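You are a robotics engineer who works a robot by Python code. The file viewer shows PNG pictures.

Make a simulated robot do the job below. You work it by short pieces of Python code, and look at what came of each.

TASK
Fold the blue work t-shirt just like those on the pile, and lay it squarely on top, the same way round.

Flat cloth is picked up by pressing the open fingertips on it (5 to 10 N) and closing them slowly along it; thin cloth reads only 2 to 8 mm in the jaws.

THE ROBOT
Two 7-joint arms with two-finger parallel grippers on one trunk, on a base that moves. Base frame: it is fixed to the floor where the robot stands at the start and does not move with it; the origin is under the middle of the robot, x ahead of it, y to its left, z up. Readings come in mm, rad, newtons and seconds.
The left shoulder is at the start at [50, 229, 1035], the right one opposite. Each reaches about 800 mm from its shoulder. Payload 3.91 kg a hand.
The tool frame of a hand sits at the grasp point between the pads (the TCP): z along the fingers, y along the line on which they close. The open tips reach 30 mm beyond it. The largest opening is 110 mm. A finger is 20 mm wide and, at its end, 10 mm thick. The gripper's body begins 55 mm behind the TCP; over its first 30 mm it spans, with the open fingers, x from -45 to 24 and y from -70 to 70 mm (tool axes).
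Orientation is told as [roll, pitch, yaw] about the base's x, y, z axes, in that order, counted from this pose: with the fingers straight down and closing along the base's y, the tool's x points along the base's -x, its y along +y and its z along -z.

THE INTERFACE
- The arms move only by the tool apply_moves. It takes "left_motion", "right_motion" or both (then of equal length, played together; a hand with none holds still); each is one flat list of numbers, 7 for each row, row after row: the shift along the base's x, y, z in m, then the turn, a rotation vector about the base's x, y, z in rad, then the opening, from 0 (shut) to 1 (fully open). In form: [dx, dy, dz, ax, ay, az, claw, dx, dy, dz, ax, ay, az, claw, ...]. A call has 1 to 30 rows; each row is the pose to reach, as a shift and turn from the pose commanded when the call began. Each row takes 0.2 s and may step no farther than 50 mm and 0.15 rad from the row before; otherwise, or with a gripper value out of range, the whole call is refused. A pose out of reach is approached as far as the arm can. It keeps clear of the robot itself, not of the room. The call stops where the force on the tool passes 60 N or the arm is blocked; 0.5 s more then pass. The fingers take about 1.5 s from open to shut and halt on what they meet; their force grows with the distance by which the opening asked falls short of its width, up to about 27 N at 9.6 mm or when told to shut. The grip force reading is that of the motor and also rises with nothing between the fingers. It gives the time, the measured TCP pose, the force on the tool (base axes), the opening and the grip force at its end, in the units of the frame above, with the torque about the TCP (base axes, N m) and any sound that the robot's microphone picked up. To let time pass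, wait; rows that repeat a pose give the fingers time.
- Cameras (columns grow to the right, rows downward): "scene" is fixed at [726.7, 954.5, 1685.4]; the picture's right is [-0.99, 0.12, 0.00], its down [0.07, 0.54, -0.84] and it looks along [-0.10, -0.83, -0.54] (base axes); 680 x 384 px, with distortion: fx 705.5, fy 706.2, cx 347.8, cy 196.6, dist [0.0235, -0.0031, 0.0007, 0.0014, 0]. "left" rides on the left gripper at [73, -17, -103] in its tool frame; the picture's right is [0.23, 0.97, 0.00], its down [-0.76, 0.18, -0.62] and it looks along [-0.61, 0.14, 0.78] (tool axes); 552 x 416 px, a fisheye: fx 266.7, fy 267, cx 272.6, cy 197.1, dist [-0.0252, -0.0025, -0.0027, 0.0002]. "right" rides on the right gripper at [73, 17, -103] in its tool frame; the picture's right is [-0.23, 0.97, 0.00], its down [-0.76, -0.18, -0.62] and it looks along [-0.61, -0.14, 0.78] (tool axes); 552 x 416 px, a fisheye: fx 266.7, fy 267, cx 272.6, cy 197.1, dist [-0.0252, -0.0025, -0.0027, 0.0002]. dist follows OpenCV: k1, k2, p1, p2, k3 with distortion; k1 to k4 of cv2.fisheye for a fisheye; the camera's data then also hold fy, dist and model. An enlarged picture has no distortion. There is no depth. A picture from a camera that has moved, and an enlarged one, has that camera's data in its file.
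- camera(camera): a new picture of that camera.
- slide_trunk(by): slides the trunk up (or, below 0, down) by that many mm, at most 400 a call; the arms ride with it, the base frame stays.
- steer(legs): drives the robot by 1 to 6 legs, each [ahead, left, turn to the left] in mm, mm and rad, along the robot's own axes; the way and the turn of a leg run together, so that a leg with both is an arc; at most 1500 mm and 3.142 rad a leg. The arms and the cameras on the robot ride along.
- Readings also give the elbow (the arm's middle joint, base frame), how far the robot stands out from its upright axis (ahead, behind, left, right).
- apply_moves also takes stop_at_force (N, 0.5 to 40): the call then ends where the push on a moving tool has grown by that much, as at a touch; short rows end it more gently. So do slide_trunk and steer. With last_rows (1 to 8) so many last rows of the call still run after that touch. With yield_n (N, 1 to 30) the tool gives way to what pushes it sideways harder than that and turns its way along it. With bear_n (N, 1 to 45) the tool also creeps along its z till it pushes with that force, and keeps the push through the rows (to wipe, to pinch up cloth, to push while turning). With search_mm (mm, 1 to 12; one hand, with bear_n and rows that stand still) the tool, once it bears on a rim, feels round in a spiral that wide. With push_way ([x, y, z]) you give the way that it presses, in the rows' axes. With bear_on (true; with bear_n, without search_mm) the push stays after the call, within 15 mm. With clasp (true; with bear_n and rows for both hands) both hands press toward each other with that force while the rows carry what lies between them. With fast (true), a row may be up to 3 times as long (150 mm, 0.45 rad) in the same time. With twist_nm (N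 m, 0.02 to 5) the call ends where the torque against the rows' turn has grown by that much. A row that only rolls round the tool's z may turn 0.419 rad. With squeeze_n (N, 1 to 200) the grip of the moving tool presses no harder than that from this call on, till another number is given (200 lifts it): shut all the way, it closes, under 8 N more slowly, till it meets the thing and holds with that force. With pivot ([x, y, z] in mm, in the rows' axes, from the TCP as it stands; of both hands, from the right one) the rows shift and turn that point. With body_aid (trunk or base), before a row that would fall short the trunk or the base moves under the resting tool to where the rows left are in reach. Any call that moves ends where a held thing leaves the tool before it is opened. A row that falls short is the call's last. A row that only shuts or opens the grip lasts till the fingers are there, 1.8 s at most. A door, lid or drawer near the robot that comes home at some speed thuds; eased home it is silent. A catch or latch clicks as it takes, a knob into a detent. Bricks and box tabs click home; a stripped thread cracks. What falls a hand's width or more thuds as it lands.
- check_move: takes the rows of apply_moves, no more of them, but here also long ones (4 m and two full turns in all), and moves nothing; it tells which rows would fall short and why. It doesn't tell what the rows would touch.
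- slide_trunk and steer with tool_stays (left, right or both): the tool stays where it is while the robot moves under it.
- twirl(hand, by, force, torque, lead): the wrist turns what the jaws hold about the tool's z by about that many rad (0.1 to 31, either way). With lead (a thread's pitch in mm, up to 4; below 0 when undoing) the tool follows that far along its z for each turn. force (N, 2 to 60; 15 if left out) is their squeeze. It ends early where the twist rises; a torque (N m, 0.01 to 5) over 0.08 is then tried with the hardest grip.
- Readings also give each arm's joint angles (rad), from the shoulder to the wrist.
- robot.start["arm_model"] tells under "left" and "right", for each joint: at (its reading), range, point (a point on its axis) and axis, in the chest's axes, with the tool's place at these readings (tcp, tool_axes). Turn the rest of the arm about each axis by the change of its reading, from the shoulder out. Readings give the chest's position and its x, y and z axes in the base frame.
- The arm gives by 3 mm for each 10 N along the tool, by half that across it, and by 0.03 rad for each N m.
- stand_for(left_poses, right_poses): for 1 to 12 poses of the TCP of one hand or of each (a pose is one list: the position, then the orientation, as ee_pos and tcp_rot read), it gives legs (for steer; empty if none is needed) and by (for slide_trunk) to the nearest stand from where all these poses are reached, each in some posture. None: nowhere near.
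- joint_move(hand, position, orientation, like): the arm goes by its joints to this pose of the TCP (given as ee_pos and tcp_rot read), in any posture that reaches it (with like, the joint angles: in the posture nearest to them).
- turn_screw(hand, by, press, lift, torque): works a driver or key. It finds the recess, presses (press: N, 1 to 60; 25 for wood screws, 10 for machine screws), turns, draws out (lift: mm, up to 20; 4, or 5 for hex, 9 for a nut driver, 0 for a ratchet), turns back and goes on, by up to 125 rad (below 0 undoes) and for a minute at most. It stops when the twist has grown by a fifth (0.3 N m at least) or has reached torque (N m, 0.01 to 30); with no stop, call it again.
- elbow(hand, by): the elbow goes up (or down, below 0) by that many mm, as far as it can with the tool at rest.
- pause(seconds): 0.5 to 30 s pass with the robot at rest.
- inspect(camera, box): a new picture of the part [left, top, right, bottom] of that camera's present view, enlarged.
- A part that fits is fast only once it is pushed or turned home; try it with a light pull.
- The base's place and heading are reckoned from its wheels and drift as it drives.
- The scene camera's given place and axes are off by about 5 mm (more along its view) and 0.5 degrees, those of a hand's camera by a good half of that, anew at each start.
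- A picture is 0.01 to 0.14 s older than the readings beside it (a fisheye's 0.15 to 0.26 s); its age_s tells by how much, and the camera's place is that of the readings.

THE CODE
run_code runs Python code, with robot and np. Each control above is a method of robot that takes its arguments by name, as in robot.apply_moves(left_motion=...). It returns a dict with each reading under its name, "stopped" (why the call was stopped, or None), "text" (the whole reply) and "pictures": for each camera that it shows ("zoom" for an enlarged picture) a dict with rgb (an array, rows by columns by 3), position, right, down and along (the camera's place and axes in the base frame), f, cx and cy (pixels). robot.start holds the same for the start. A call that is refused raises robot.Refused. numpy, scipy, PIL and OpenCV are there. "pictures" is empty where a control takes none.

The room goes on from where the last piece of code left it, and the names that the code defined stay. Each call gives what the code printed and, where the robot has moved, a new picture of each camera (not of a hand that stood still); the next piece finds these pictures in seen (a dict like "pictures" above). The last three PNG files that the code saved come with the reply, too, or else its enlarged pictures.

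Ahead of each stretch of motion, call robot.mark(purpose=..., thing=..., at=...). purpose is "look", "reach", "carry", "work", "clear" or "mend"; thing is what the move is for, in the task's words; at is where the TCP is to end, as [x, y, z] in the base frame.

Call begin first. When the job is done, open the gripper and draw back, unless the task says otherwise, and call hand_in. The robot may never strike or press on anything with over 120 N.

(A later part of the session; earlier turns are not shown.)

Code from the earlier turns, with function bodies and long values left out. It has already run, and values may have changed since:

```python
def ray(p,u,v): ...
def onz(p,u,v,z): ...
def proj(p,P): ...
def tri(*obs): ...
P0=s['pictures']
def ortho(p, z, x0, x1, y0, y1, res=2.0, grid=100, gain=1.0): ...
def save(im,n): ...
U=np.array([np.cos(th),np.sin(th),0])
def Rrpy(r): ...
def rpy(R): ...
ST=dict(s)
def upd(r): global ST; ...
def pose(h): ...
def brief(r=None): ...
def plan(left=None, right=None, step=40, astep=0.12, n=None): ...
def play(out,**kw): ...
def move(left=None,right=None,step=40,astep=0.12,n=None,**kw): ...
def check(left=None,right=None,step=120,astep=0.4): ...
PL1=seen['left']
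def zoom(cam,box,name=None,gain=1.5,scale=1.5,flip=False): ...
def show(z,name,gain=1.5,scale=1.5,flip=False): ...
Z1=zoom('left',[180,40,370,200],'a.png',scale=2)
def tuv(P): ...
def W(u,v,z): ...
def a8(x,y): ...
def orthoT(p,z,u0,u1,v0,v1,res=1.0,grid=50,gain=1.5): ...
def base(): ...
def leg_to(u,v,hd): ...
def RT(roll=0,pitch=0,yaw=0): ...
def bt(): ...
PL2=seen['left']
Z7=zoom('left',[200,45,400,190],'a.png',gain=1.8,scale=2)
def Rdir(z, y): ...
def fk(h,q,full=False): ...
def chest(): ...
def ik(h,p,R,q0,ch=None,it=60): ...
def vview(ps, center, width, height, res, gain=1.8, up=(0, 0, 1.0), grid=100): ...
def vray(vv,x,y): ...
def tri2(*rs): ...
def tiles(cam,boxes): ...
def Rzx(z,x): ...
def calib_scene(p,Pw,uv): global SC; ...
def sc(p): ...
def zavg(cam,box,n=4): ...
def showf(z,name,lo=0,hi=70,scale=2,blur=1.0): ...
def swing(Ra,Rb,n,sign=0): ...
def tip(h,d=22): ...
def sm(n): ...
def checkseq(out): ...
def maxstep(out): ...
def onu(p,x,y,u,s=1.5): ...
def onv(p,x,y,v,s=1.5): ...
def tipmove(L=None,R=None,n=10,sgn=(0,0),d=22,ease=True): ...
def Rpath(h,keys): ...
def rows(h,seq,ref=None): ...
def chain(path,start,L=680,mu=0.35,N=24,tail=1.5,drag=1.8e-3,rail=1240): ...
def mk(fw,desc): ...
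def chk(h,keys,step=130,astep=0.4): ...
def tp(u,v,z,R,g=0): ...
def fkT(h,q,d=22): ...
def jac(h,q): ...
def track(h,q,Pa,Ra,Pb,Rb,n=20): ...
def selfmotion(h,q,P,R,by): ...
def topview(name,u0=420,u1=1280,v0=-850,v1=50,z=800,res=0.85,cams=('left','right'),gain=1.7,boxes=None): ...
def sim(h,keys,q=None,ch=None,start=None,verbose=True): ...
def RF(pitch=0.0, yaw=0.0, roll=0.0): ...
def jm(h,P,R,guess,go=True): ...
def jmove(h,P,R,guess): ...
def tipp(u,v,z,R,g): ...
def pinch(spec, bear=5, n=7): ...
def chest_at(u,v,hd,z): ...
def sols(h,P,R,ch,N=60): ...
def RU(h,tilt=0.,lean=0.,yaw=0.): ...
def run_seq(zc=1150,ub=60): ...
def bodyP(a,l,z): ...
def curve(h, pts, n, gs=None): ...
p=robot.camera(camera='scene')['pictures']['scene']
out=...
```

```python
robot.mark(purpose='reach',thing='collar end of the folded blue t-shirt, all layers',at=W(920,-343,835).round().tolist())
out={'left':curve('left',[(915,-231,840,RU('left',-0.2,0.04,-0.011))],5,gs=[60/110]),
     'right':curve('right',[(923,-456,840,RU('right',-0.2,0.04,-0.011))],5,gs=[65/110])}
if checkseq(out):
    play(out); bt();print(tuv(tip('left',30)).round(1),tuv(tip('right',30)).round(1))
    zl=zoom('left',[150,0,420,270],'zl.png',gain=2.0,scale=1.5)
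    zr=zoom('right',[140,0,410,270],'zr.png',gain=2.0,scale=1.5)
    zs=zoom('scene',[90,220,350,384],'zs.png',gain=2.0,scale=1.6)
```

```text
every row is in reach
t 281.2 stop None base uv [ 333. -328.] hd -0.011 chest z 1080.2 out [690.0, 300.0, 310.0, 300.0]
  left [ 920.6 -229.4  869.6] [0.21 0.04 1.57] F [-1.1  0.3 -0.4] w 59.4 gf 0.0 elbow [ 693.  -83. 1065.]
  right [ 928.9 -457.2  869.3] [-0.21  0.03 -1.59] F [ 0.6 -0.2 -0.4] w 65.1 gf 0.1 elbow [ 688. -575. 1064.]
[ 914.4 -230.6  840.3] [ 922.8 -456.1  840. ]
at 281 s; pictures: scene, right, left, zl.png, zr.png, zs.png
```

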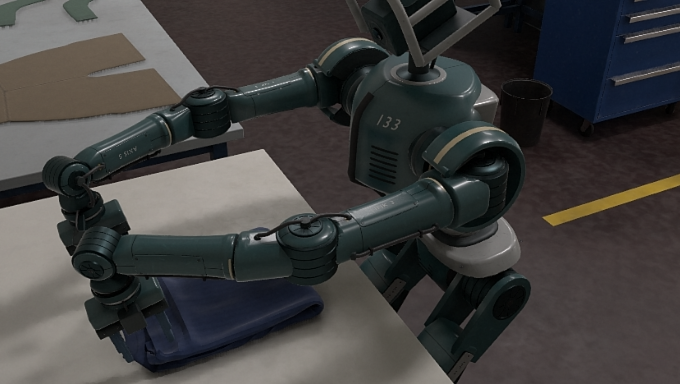

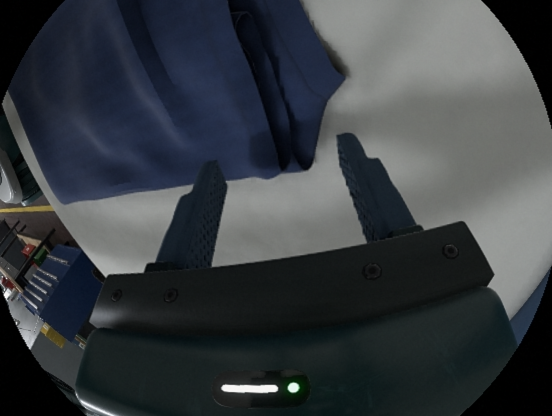

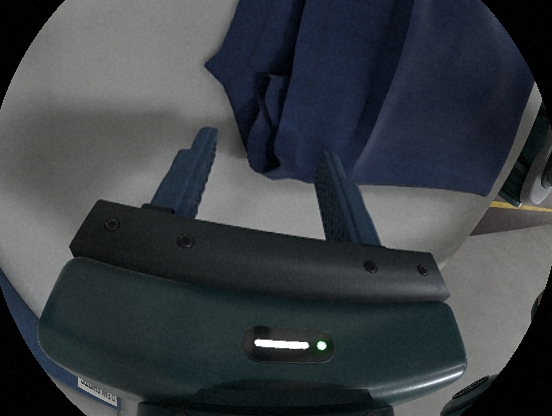

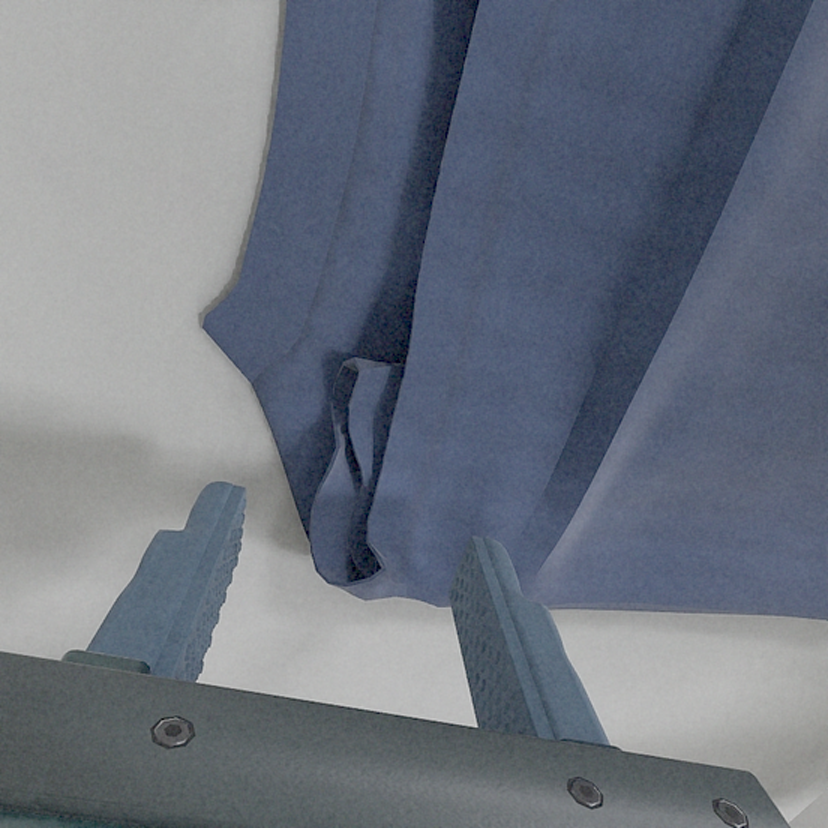

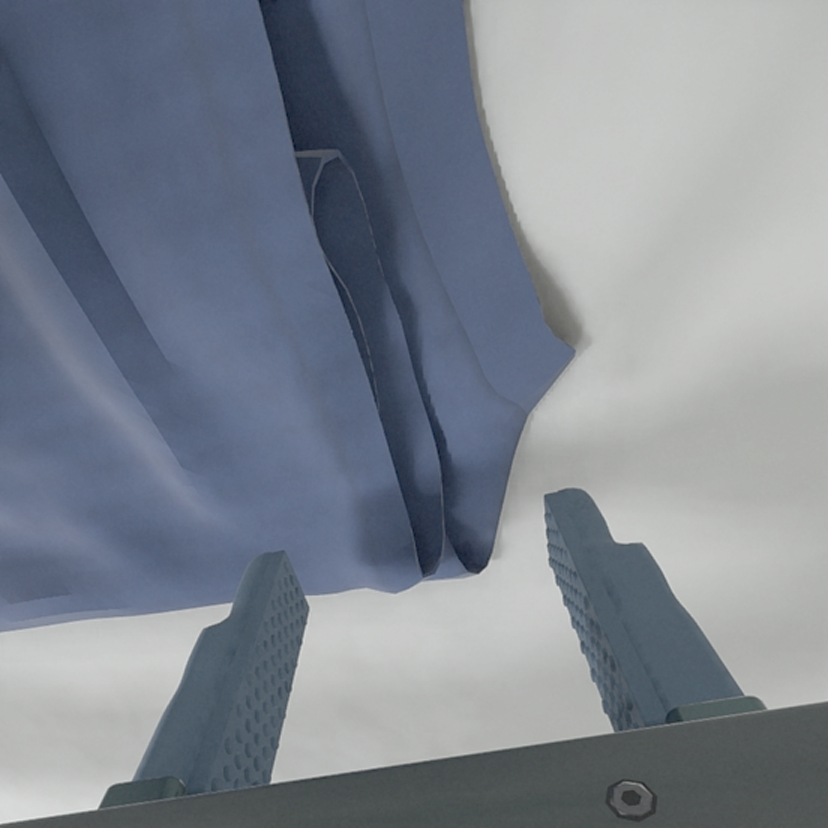

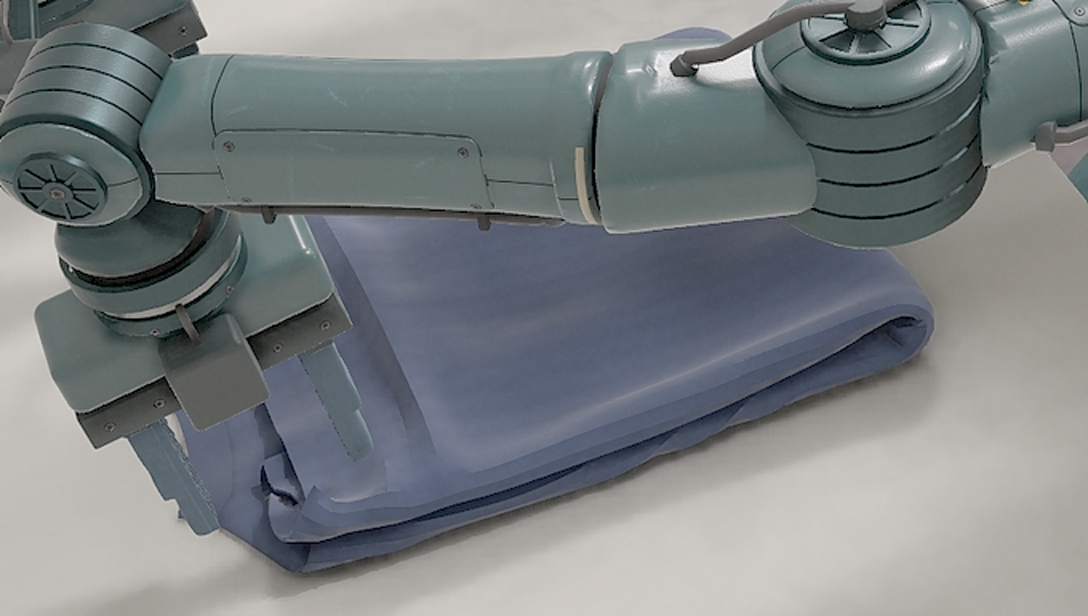

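```python
ims=[]
for z_ in (803,820):
    a_=orthoT([zl],z_,830,990,-310,-170,res=0.3,grid=10,gain=1.9); b_=orthoT([zr],z_,830,990,-520,-380,res=0.3,grid=10,gain=1.9)
    save(np.hstack([a_,b_]),f'ab{z_}.png')
```

```text
at 281 s; pictures: ab803.png, ab820.png
```

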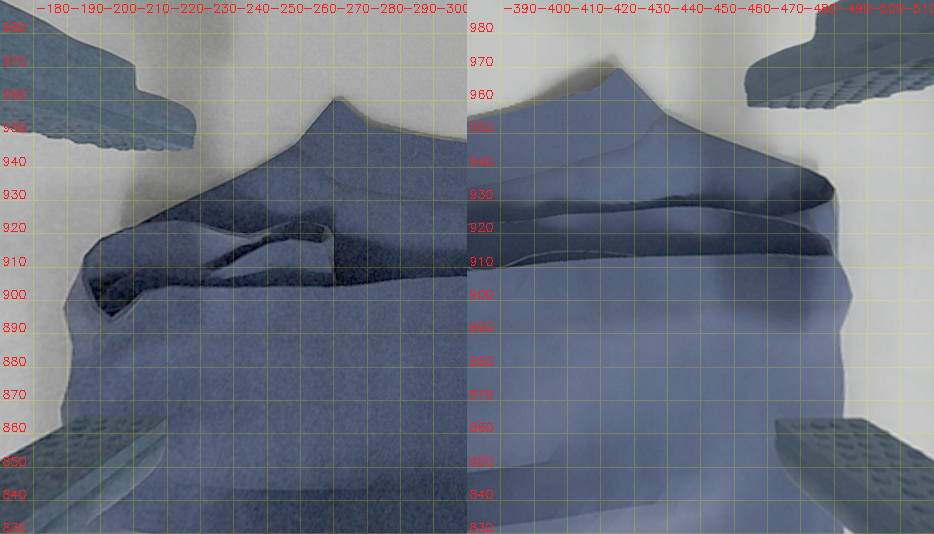

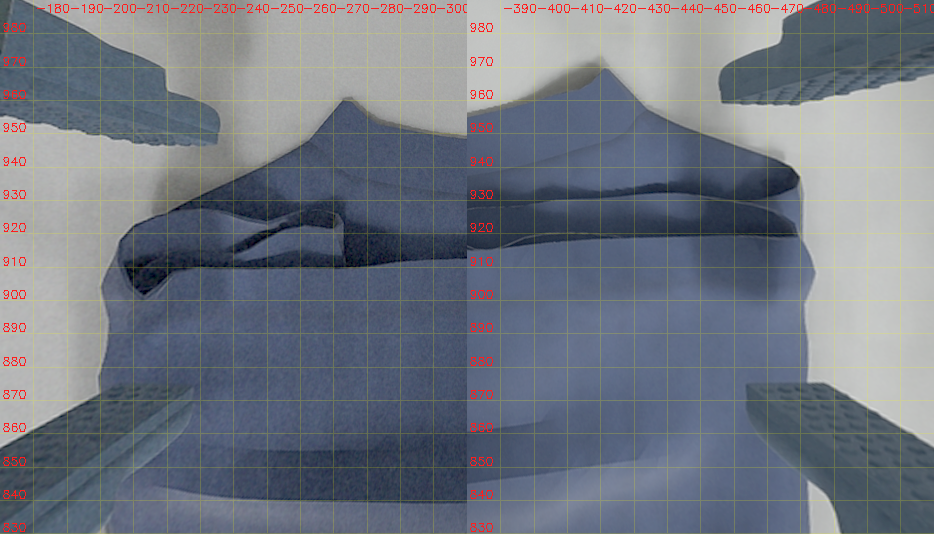

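```python
RL=RU('left',-0.15,0.02,-0.011);RR=RU('right',-0.15,0.02,-0.011);gl,gr_=60/110,65/110
out={'left':curve('left',[(916,-231,816,RL)],3),'right':curve('right',[(925,-456,816,RR)],3)}
if checkseq(out):
    play(out)
    move(left=[tipp(916,-231,800,RL,gl)],right=[tipp(925,-456,800,RR,gr_)],step=4,stop_at_force=4)
    bt();print(tuv(tip('left',30)).round(1),tuv(tip('right',30)).round(1),tuv(ST['left_wrist_torque']).round(3),tuv(ST['right_wrist_torque']).round(3))
    zl=zoom('left',[150,0,420,270],'zl.png',gain=2.0,scale=1.5)
    zr=zoom('right',[140,0,410,270],'zr.png',gain=2.0,scale=1.5)
```

```text
every row is in reach
STOP stopped in row 4 (left hand): the force on the tool changed by as much as was asked; the commanded pose now lies on the row's line, as far along as the tool got
t 283.7 stop stopped in row 4 (left hand): the force on the tool changed by as much as was asked; the commanded pose now lies on the row's line, as far along as the tool got base uv [ 333. -328.] hd -0.011 chest z 1080.1 out [680.0, 300.0, 320.0, 310.0]
  left [ 920.5 -230.6  835.4] [0.15 0.02 1.56] F [-0.8 -0.2  1.2] w 59.6 gf 0.3 elbow [ 692.  -74. 1050.]
  right [ 929.6 -456.5  834.9] [-0.15  0.02 -1.58] F [0.4 0.3 0.3] w 65.1 gf 0.2 elbow [ 686. -585. 1047.]
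[ 916.1 -231.1  805.7] [ 925.  -455.9  805.3] [ 0.006 -0.013  0.01 ] [-0.034  0.086  0.01 ]
at 284 s; pictures: scene, right, left, zl.png, zr.png
```

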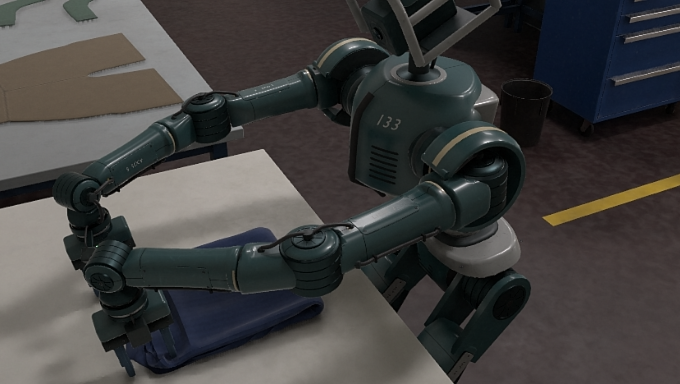

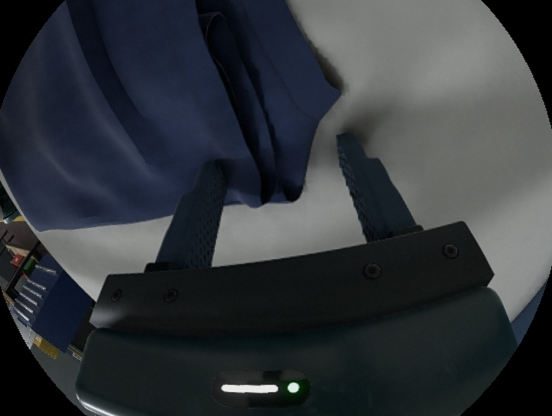

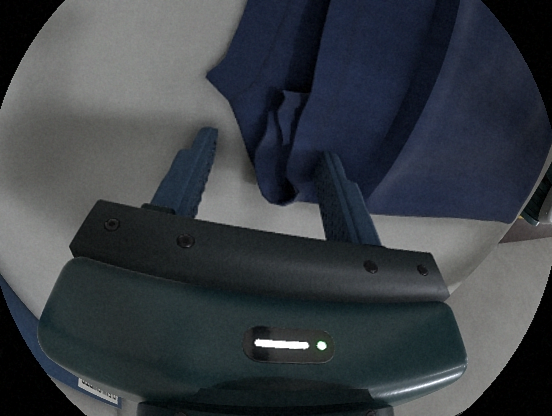

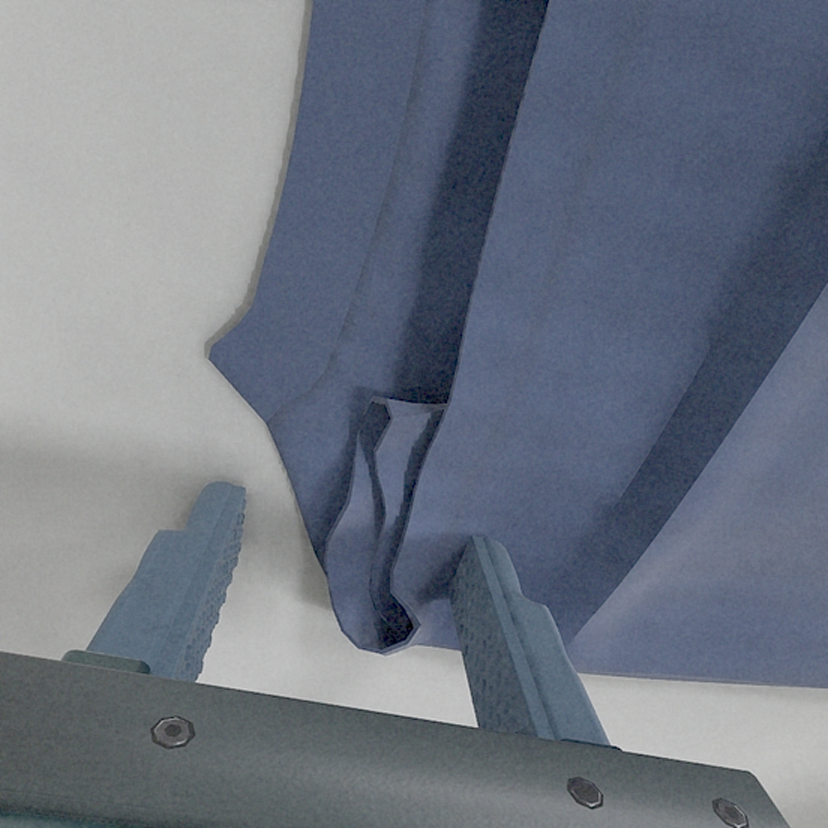

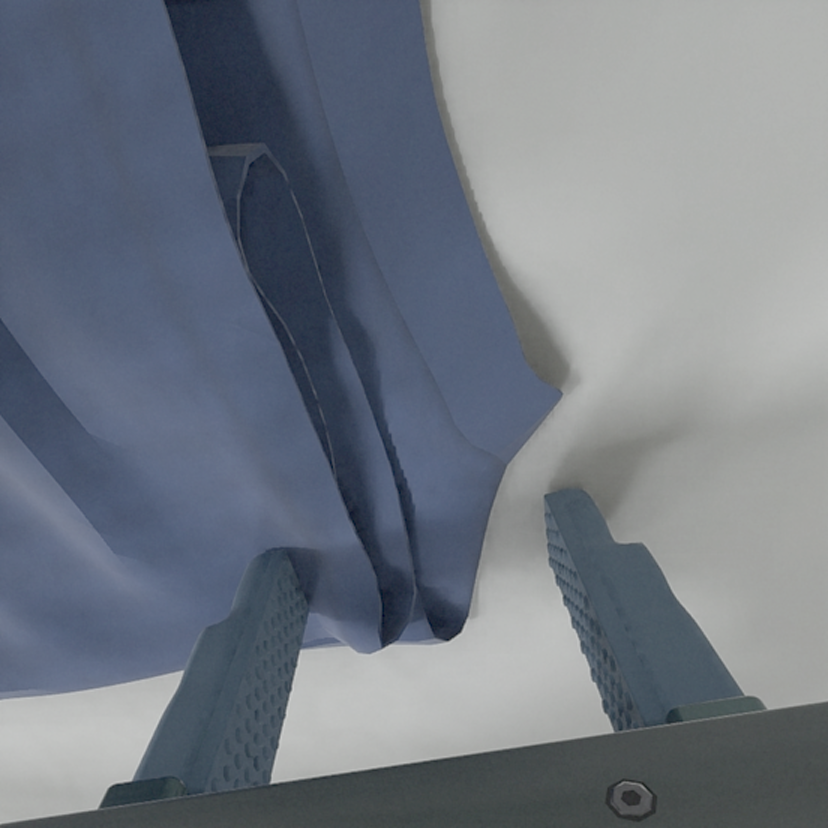

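```python
out={};n=10
for h,w,dz0 in (('left',60,-1.3),('right',65,-1.9)):
    p,Q=pose(h);seq=[(p+np.array([0,0,dz0*k/2]),Q,w/110) for k in (1,2)]
    for k in range(1,n+1):
        f=k/n; seq.append((p-U*(w-8)/2*min(1,f*w/(w-8))+np.array([0,0,dz0+2.2*max(0,2*f-1)]),Q,w/110*(1-f)))
    seq.append((seq[-1][0]+np.array([0,0,0.5]),Q,0.0)); out[h]=seq
play(out); bt();print(tuv(tip('left',30)).round(1),tuv(tip('right',30)).round(1))
zl=zoom('left',[150,0,420,270],'zl.png',gain=2.0,scale=1.5)
zr=zoom('right',[140,0,410,270],'zr.png',gain=2.0,scale=1.5)
zs=zoom('scene',[90,220,350,384],'zs.png',gain=2.0,scale=1.6)
```

```text
t 291.6 stop None base uv [ 333. -328.] hd -0.011 chest z 1080.2 out [650.0, 300.0, 360.0, 350.0]
  left [ 894.5 -231.7  839.6] [0.15 0.02 1.55] F [-0.8 -1.4  6.8] w 8.4 gf 20.0 elbow [ 687.  -43. 1050.]
  right [ 900.5 -456.5  837.2] [-0.15  0.03 -1.58] F [0.8 0.5 3.8] w 8.0 gf 12.4 elbow [ 680. -628. 1045.]
[ 890.1 -232.4  809.9] [ 896.1 -455.6  807.5]
at 292 s; pictures: scene, right, left, zl.png, zr.png, zs.png
```

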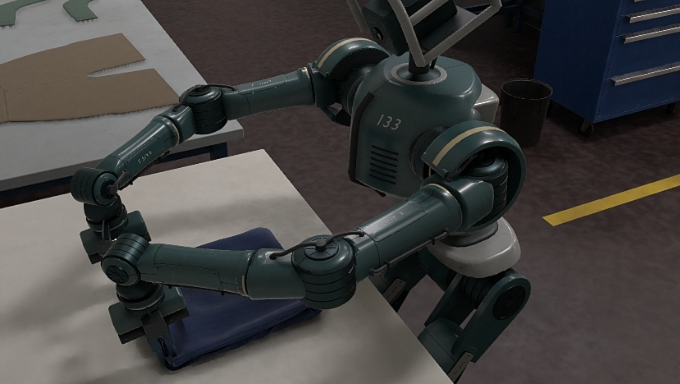

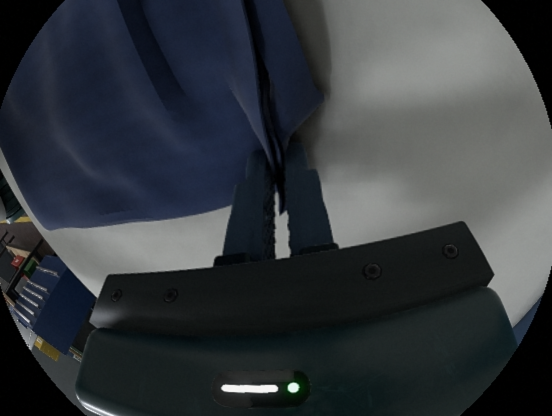

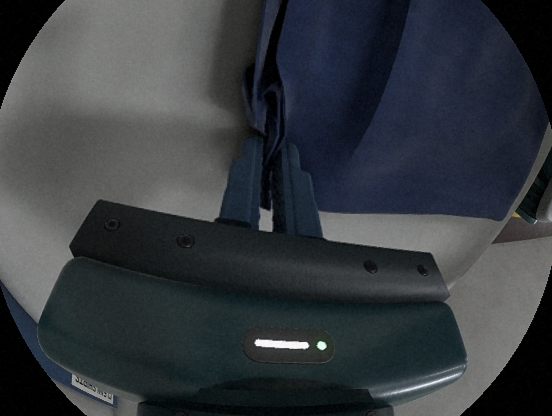

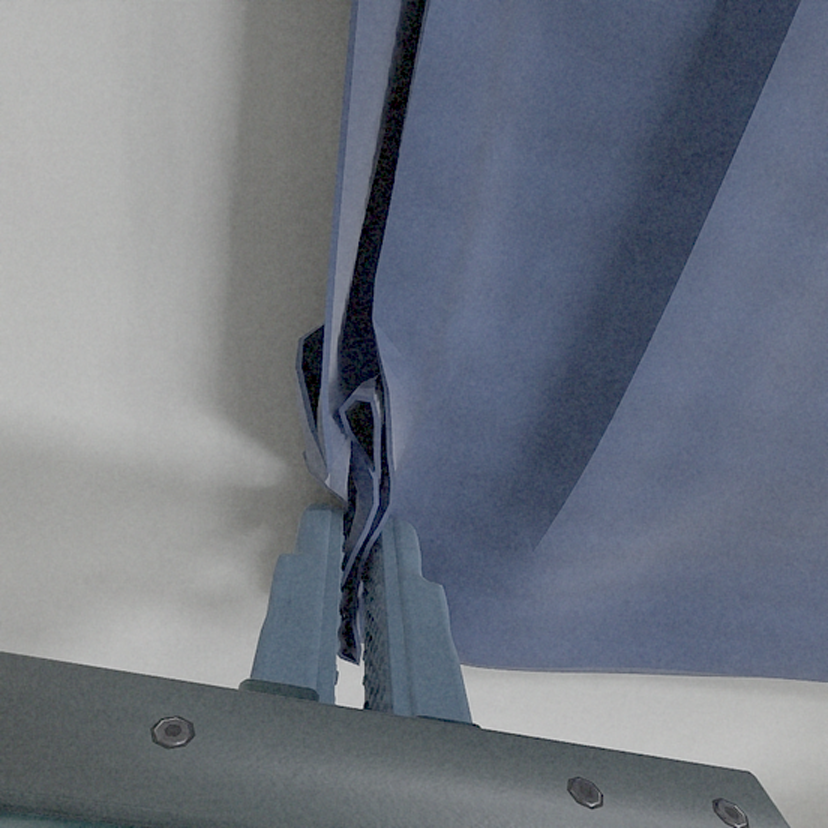

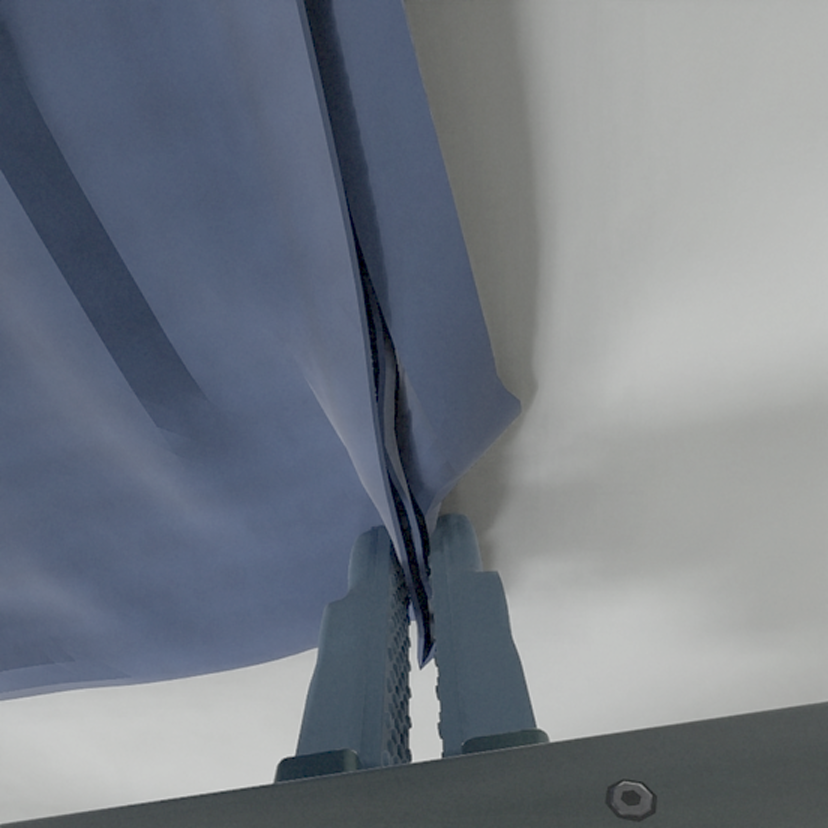

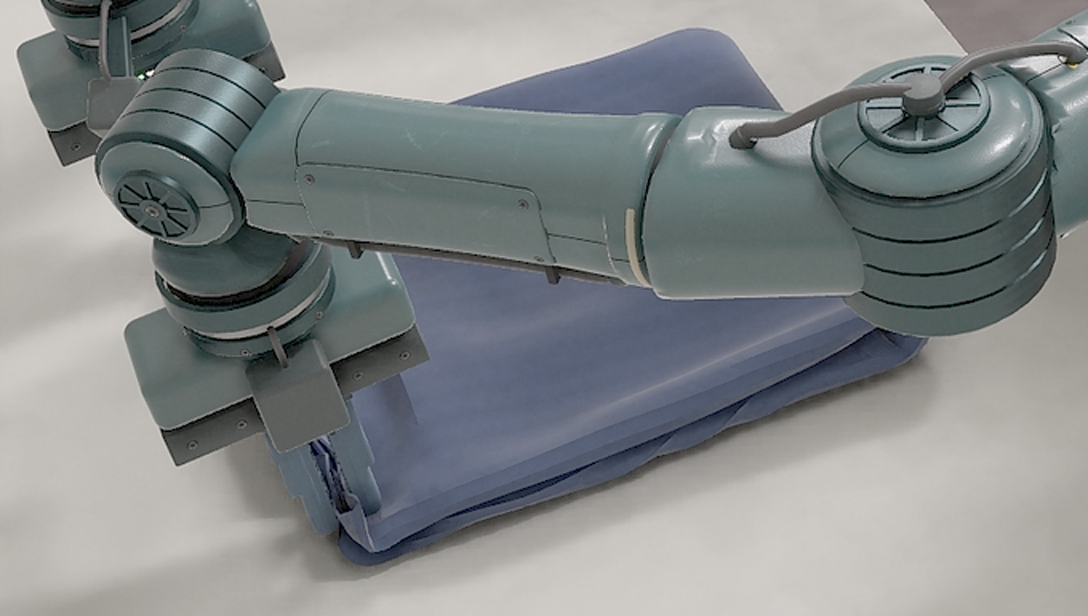

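```python
found={}
def scan(name,x,d=0):
    if d>3: return
    if isinstance(x,dict):
        if 'rgb' in x and 'position' in x: found[name]=x; return
        for k,v in list(x.items())[:40]: scan(f'{name}[{k!r}]',v,d+1)
    elif isinstance(x,(list,tuple)) and len(x)<20:
        for i,v in enumerate(x): scan(f'{name}[{i}]',v,d+1)
for k,v in list(globals().items()):
    if not k.startswith('_') and k not in('found',): scan(k,v)
scan('robot.start',robot.start)
for k,v in found.items(): print(k,tuv(np.array(v['position'])).round(),tuv(np.array(v['along'])).round(2),v.get('model'),round(v['f']))
```

```text
seen['scene'] [ 995.  669. 1685.] [-0.37 -0.76 -0.54] radial 706
seen['right'] [ 934. -386.  938.] [-0.26 -0.58 -0.77] fisheye 267
seen['left'] [ 926. -303.  941.] [-0.24  0.59 -0.77] fisheye 267
s['pictures']['scene'] [ 996.  669. 1685.] [-0.37 -0.76 -0.54] radial 706
s['pictures']['right'] [ 228. -259. 1267.] [ 0.53 -0.33 -0.78] fisheye 267
s['pictures']['left'] [ 341.   17. 1257.] [ 0.62 -0.07 -0.78] fisheye 267
P0['scene'] [ 996.  669. 1685.] [-0.37 -0.76 -0.54] radial 706
P0['right'] [ 228. -259. 1267.] [ 0.53 -0.33 -0.78] fisheye 267
P0['left'] [ 341.   17. 1257.] [ 0.62 -0.07 -0.78] fisheye 267
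ST['pictures']['scene'] [ 996.  669. 1685.] [-0.37 -0.76 -0.54] radial 706
ST['pictures']['right'] [ 228. -259. 1267.] [ 0.53 -0.33 -0.78] fisheye 267
ST['pictures']['left'] [ 341.   17. 1257.] [ 0.62 -0.07 -0.78] fisheye 267
PL1 [ 565.  321. 1211.] [ 0.77  0.45 -0.44] fisheye 267
Z1 [ 565.  321. 1211.] [ 0.77  0.45 -0.44] None 636
Z2 [ 565.  321. 1211.] [ 0.77  0.45 -0.44] None 1586
Z3 [ 565.  321. 1211.] [ 0.77  0.45 -0.44] None 1434
Z4 [ 565.  321. 1211.] [ 0.77  0.45 -0.44] None 2059
Z5 [ 228. -260. 1267.] [ 0.53 -0.33 -0.78] None 618
Z6 [ 228. -260. 1267.] [ 0.53 -0.33 -0.78] None 1644
PL2 [ 716.  152. 1211.] [ 0.59  0.68 -0.44] fisheye 267
Z7 [ 716.  152. 1211.] [ 0.59  0.68 -0.44] None 597
Z8 [ 716.  152. 1211.] [ 0.59  0.68 -0.44] None 1313
H1 [ 578. -504. 1267.] [ 0.6  -0.15 -0.78] None 584
H2 [ 723. -212. 1150.] [ 0.65 -0.06 -0.76] None 553
H3 [ 579. -504. 1267.] [ 0.6  -0.15 -0.78] None 1577
H4 [ 996.  669. 1685.] [-0.37 -0.76 -0.54] None 2267
H5 [ 723. -212. 1150.] [ 0.65 -0.06 -0.76] None 990
H6 [ 589. -294. 1009.] [ 0.68 -0.15 -0.72] None 632
H7 [ 607. -307.  933.] [ 0.61 -0.14 -0.78] None 620
H8 [ 996.  669. 1685.] [-0.37 -0.76 -0.54] None 3891
H9 [ 662.  -16. 1172.] [ 0.64 -0.33 -0.69] None 1256
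G1 [ 524.  118. 1358.] [ 0.71 -0.67 -0.21] None 129
T1[0] [ 524.  118. 1358.] [ 0.71 -0.67 -0.21] fisheye 267
T1[1] [ 524.  118. 1358.] [ 0.71 -0.67 -0.21] None 558
T1[2] [ 524.  118. 1358.] [ 0.71 -0.67 -0.21] None 964
T1[3] [ 524.  118. 1358.] [ 0.71 -0.67 -0.21] None 1125
T1[4] [ 524.  118. 1358.] [ 0.71 -0.67 -0.21] None 1266
S1 [ 996.  669. 1685.] [-0.37 -0.76 -0.54] None 2474
A1 [ 624. -184. 1284.] [ 0.31 -0.82 -0.48] None 723
A2 [ 611.  -69. 1339.] [ 0.29 -0.77 -0.57] None 980
S2 [ 996.  669. 1685.] [-0.37 -0.76 -0.54] None 1701
S3 [ 996.  669. 1685.] [-0.37 -0.76 -0.54] None 3400
A3 [ 624. -184. 1284.] [ 0.31 -0.82 -0.48] None 2059
S4 [ 996.  669. 1685.] [-0.37 -0.76 -0.54] None 5443
A4 [ 647. -481. 1196.] [ 0.9  -0.41  0.14] None 600
S5 [ 996.  669. 1685.] [-0.37 -0.76 -0.54] None 800
A5 [ 578. -468. 1118.] [ 0.9  -0.41  0.14] None 1775
o['left'][0] [ 930. -298.  956.] [-0.33  0.57 -0.75] fisheye 267
o['right'][0] [ 937. -389.  956.] [-0.34 -0.57 -0.75] fisheye 267
o['scene'][0] [ 995.  669. 1685.] [-0.38 -0.75 -0.55] radial 706
B1 [ 424. -127.  924.] [ 0.75 -0.36 -0.56] None 853
B2 [ 531. -647.  980.] [ 0.16  0.3  -0.94] None 332
B3 [ 767.  -83. 1547.] [ 0.37 -0.86 -0.36] None 1351
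T2[0] [ 667. -651. 1172.] [ 0.36  0.35 -0.87] fisheye 267
T2[1] [ 667. -651. 1172.] [ 0.36  0.35 -0.87] None 946
T2[2] [ 667. -651. 1172.] [ 0.36  0.35 -0.87] None 886
T2[3] [ 667. -651. 1172.] [ 0.36  0.35 -0.87] None 2059
S6 [ 996.  669. 1685.] [-0.37 -0.76 -0.54] None 4022
B4 [ 621. -140.  993.] [-0.41 -0.46 -0.79] None 586
B5 [ 615. -138.  941.] [-0.41 -0.46 -0.79] None 645
TV['right'][0] [ 601. -577. 1017.] [-0.6   0.14 -0.78] fisheye 267
TV['right'][1] [ 601. -577. 1017.] [-0.6   0.14 -0.78] None 227
TV['right'][2] [ 601. -577. 1017.] [-0.6   0.14 -0.78] None 450
C1 [ 883.  -53. 1326.] [-0.06 -0.14 -0.99] None 1276
C2 [ 883. -657. 1326.] [-0.06  0.15 -0.99] None 1154
C3 [ 984.  -79. 1030.] [-0.1  -0.13 -0.99] None 650
C4 [994. -93. 969.] [-0.1  -0.14 -0.98] None 895
C5 [1036. -537.  950.] [ 0.22  0.14 -0.97] None 129
D1 [ 601. -577. 1017.] [-0.6   0.14 -0.78] None 633
D2 [ 578. -120.  934.] [-0.6   0.1  -0.79] None 725
E0 [ 913. -622. 1214.] [-0.13 -0.25 -0.96] None 818
E1 [1023. -535. 1037.] [-0.1  -0.14 -0.99] None 650
E2 [1044. -543.  964.] [-0.05 -0.03 -1.  ] None 725
zl [ 926. -303.  941.] [-0.24  0.59 -0.77] None 372
zr [ 934. -386.  938.] [-0.26 -0.58 -0.77] None 373
zs [ 995.  669. 1685.] [-0.37 -0.76 -0.54] None 1661
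robot.start['pictures']['scene'] [ 996.  669. 1685.] [-0.37 -0.76 -0.54] radial 706
robot.start['pictures']['right'] [ 228. -259. 1267.] [ 0.53 -0.33 -0.78] fisheye 267
robot.start['pictures']['left'] [ 341.   17. 1257.] [ 0.62 -0.07 -0.78] fisheye 267
at 292 s; pictures: none, as the robot has not moved
```

```python
show(PL1,'a.png',gain=1.6,scale=1.7); show(P0['left'],'b.png',gain=1.6,scale=1.7); show(PL2,'c.png',gain=1.6,scale=1.7)
```

```text
at 292 s; pictures: a.png, b.png, c.png
```

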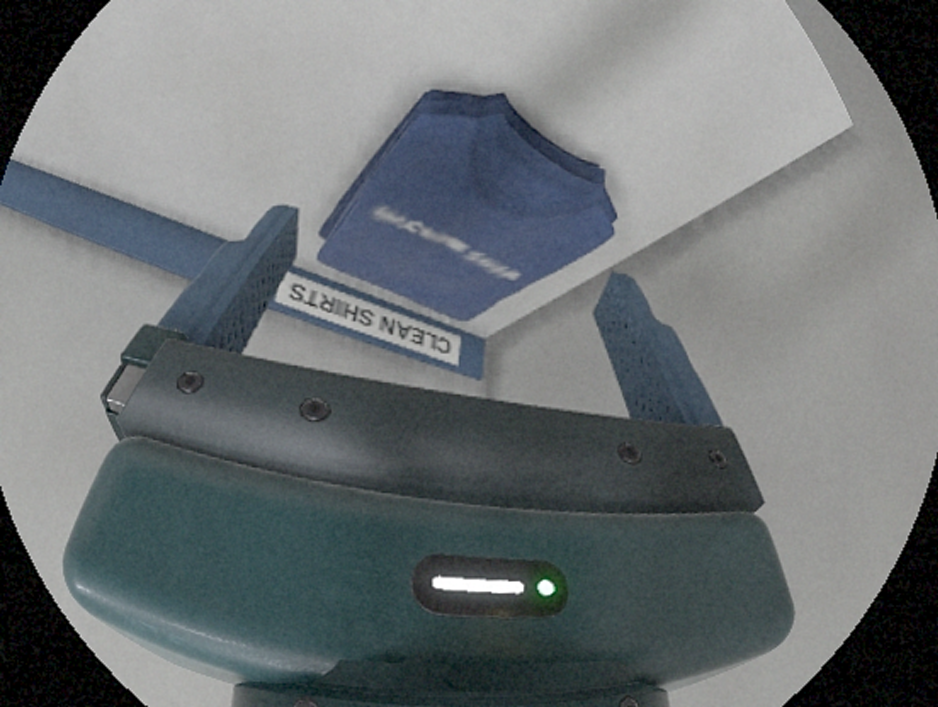

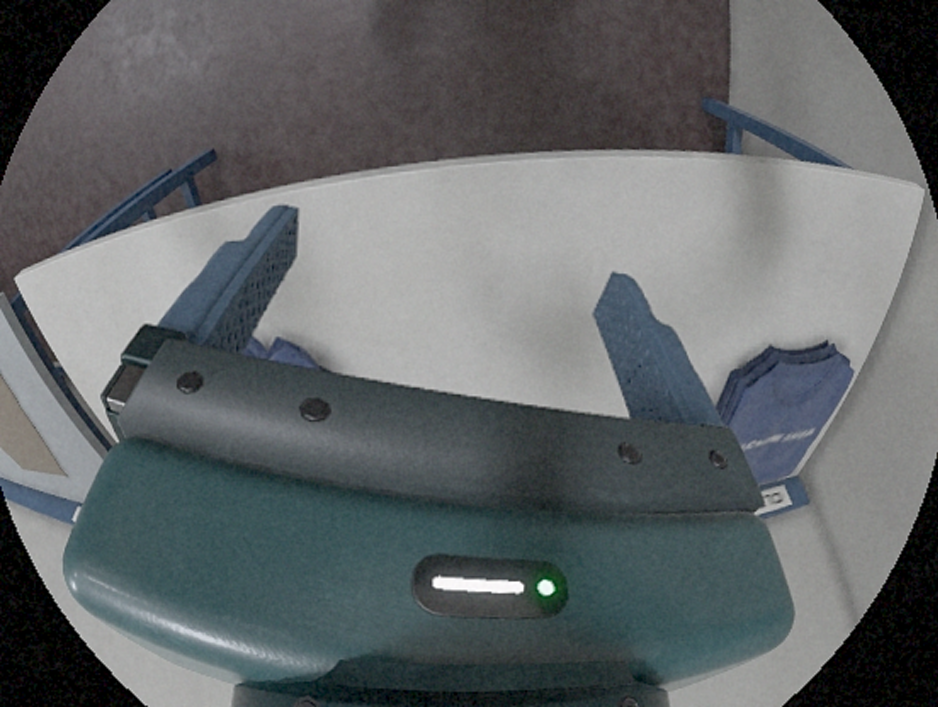

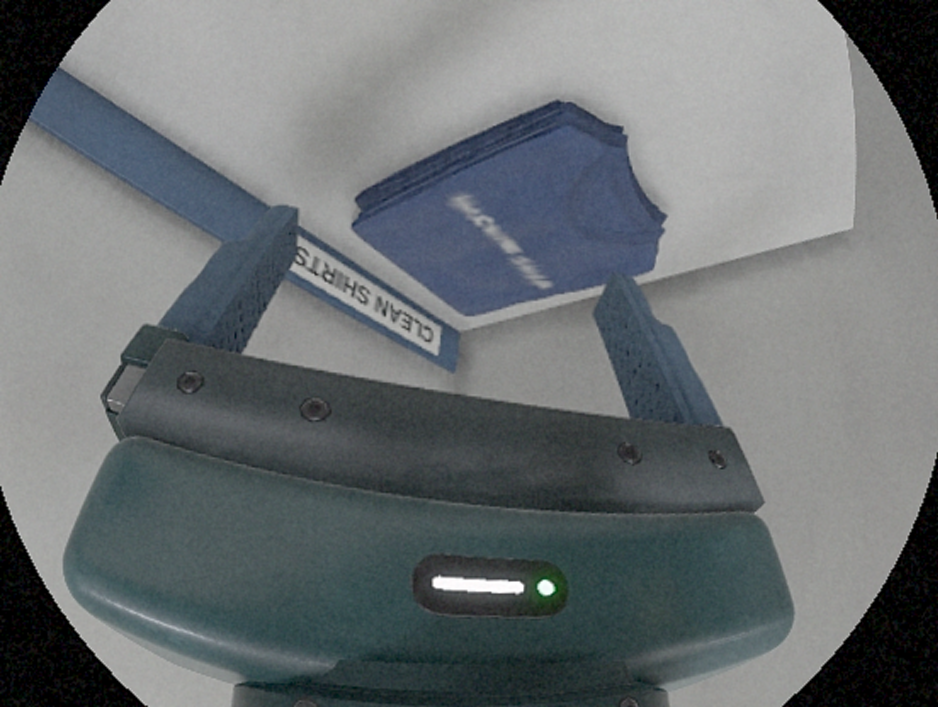

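```python
show(Z1,'a.png',gain=1.6,scale=1.6); show(Z7,'b.png',gain=1.6,scale=1.6); p=robot.camera(camera='left')['pictures']['left']; show(p,'c.png',gain=1.8,scale=1.7)
```

```text
at 292 s; pictures: a.png, b.png, c.png
```

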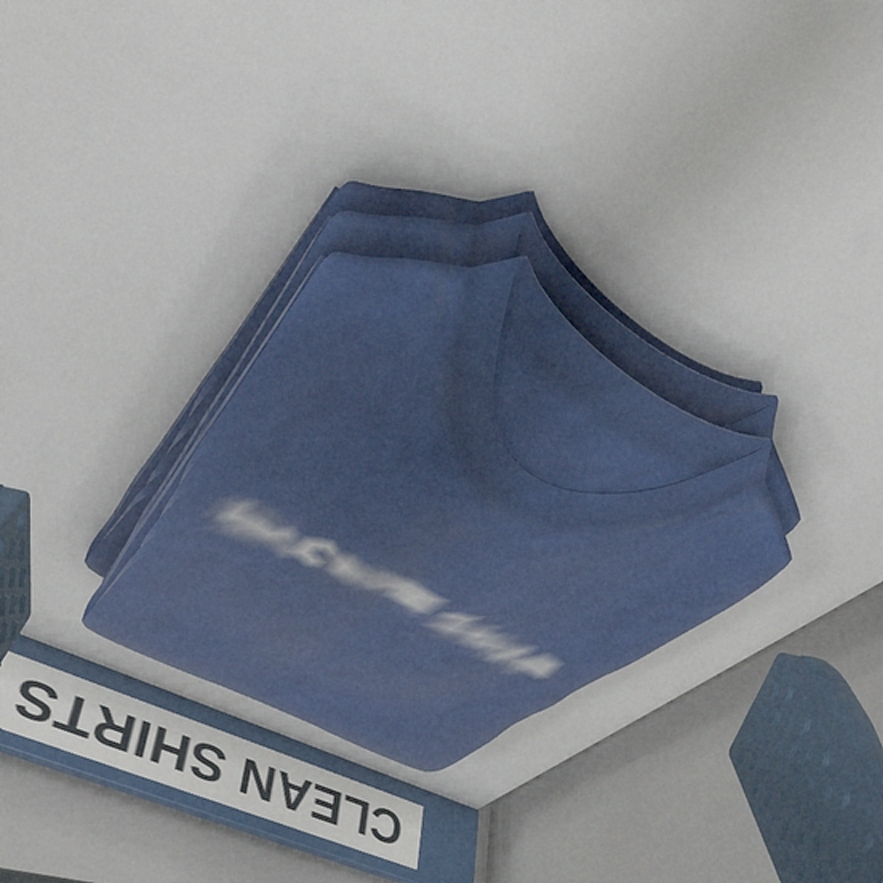

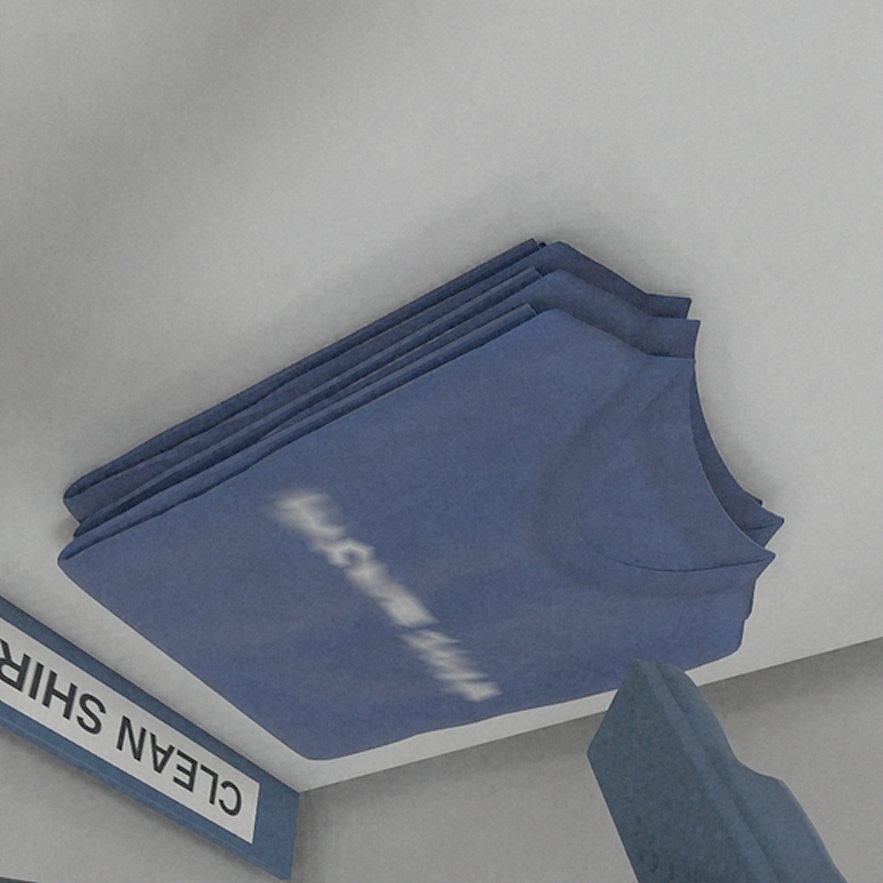

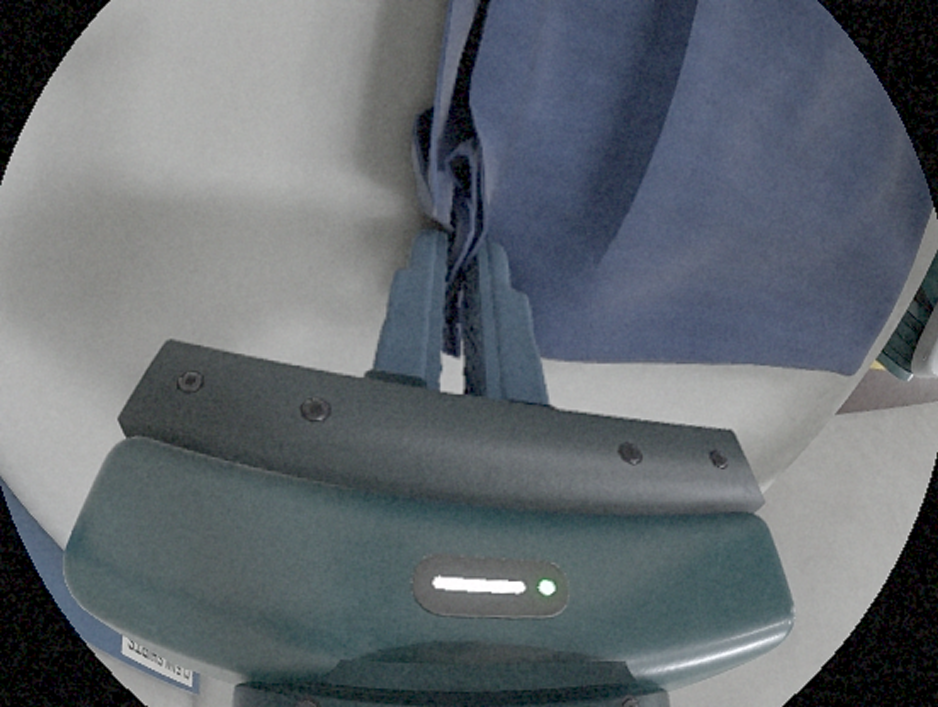

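```python
pL=P0['left']
for px in ((704,104),(708,100),(712,112),(731,10),(729,60),(728,150)): print(px,tuv(onz(pL,px[0]/1.7,px[1]/1.7,0)).round())
print('corner',tuv(onz(pL,925/1.7,188/1.7,799)).round())
save(orthoT([pL],0,-100,900,200,1000,res=1.2,grid=50,gain=1.8),'a.png')
save(orthoT([P0['right']],0,-400,900,-600,600,res=1.5,grid=100,gain=2.2),'b.png')
show(P0['scene'],'c.png',gain=1.8,scale=1.6)
```

```text
(704, 104) [540. 710.  -0.]
(708, 100) [526. 724.   0.]
(712, 112) [563. 740.   0.]
(731, 10) [223. 805.   0.]
(729, 60) [388. 796.   0.]
(728, 150) [684. 812.   0.]
corner [474. 766. 799.]
at 292 s; pictures: a.png, b.png, c.png
```

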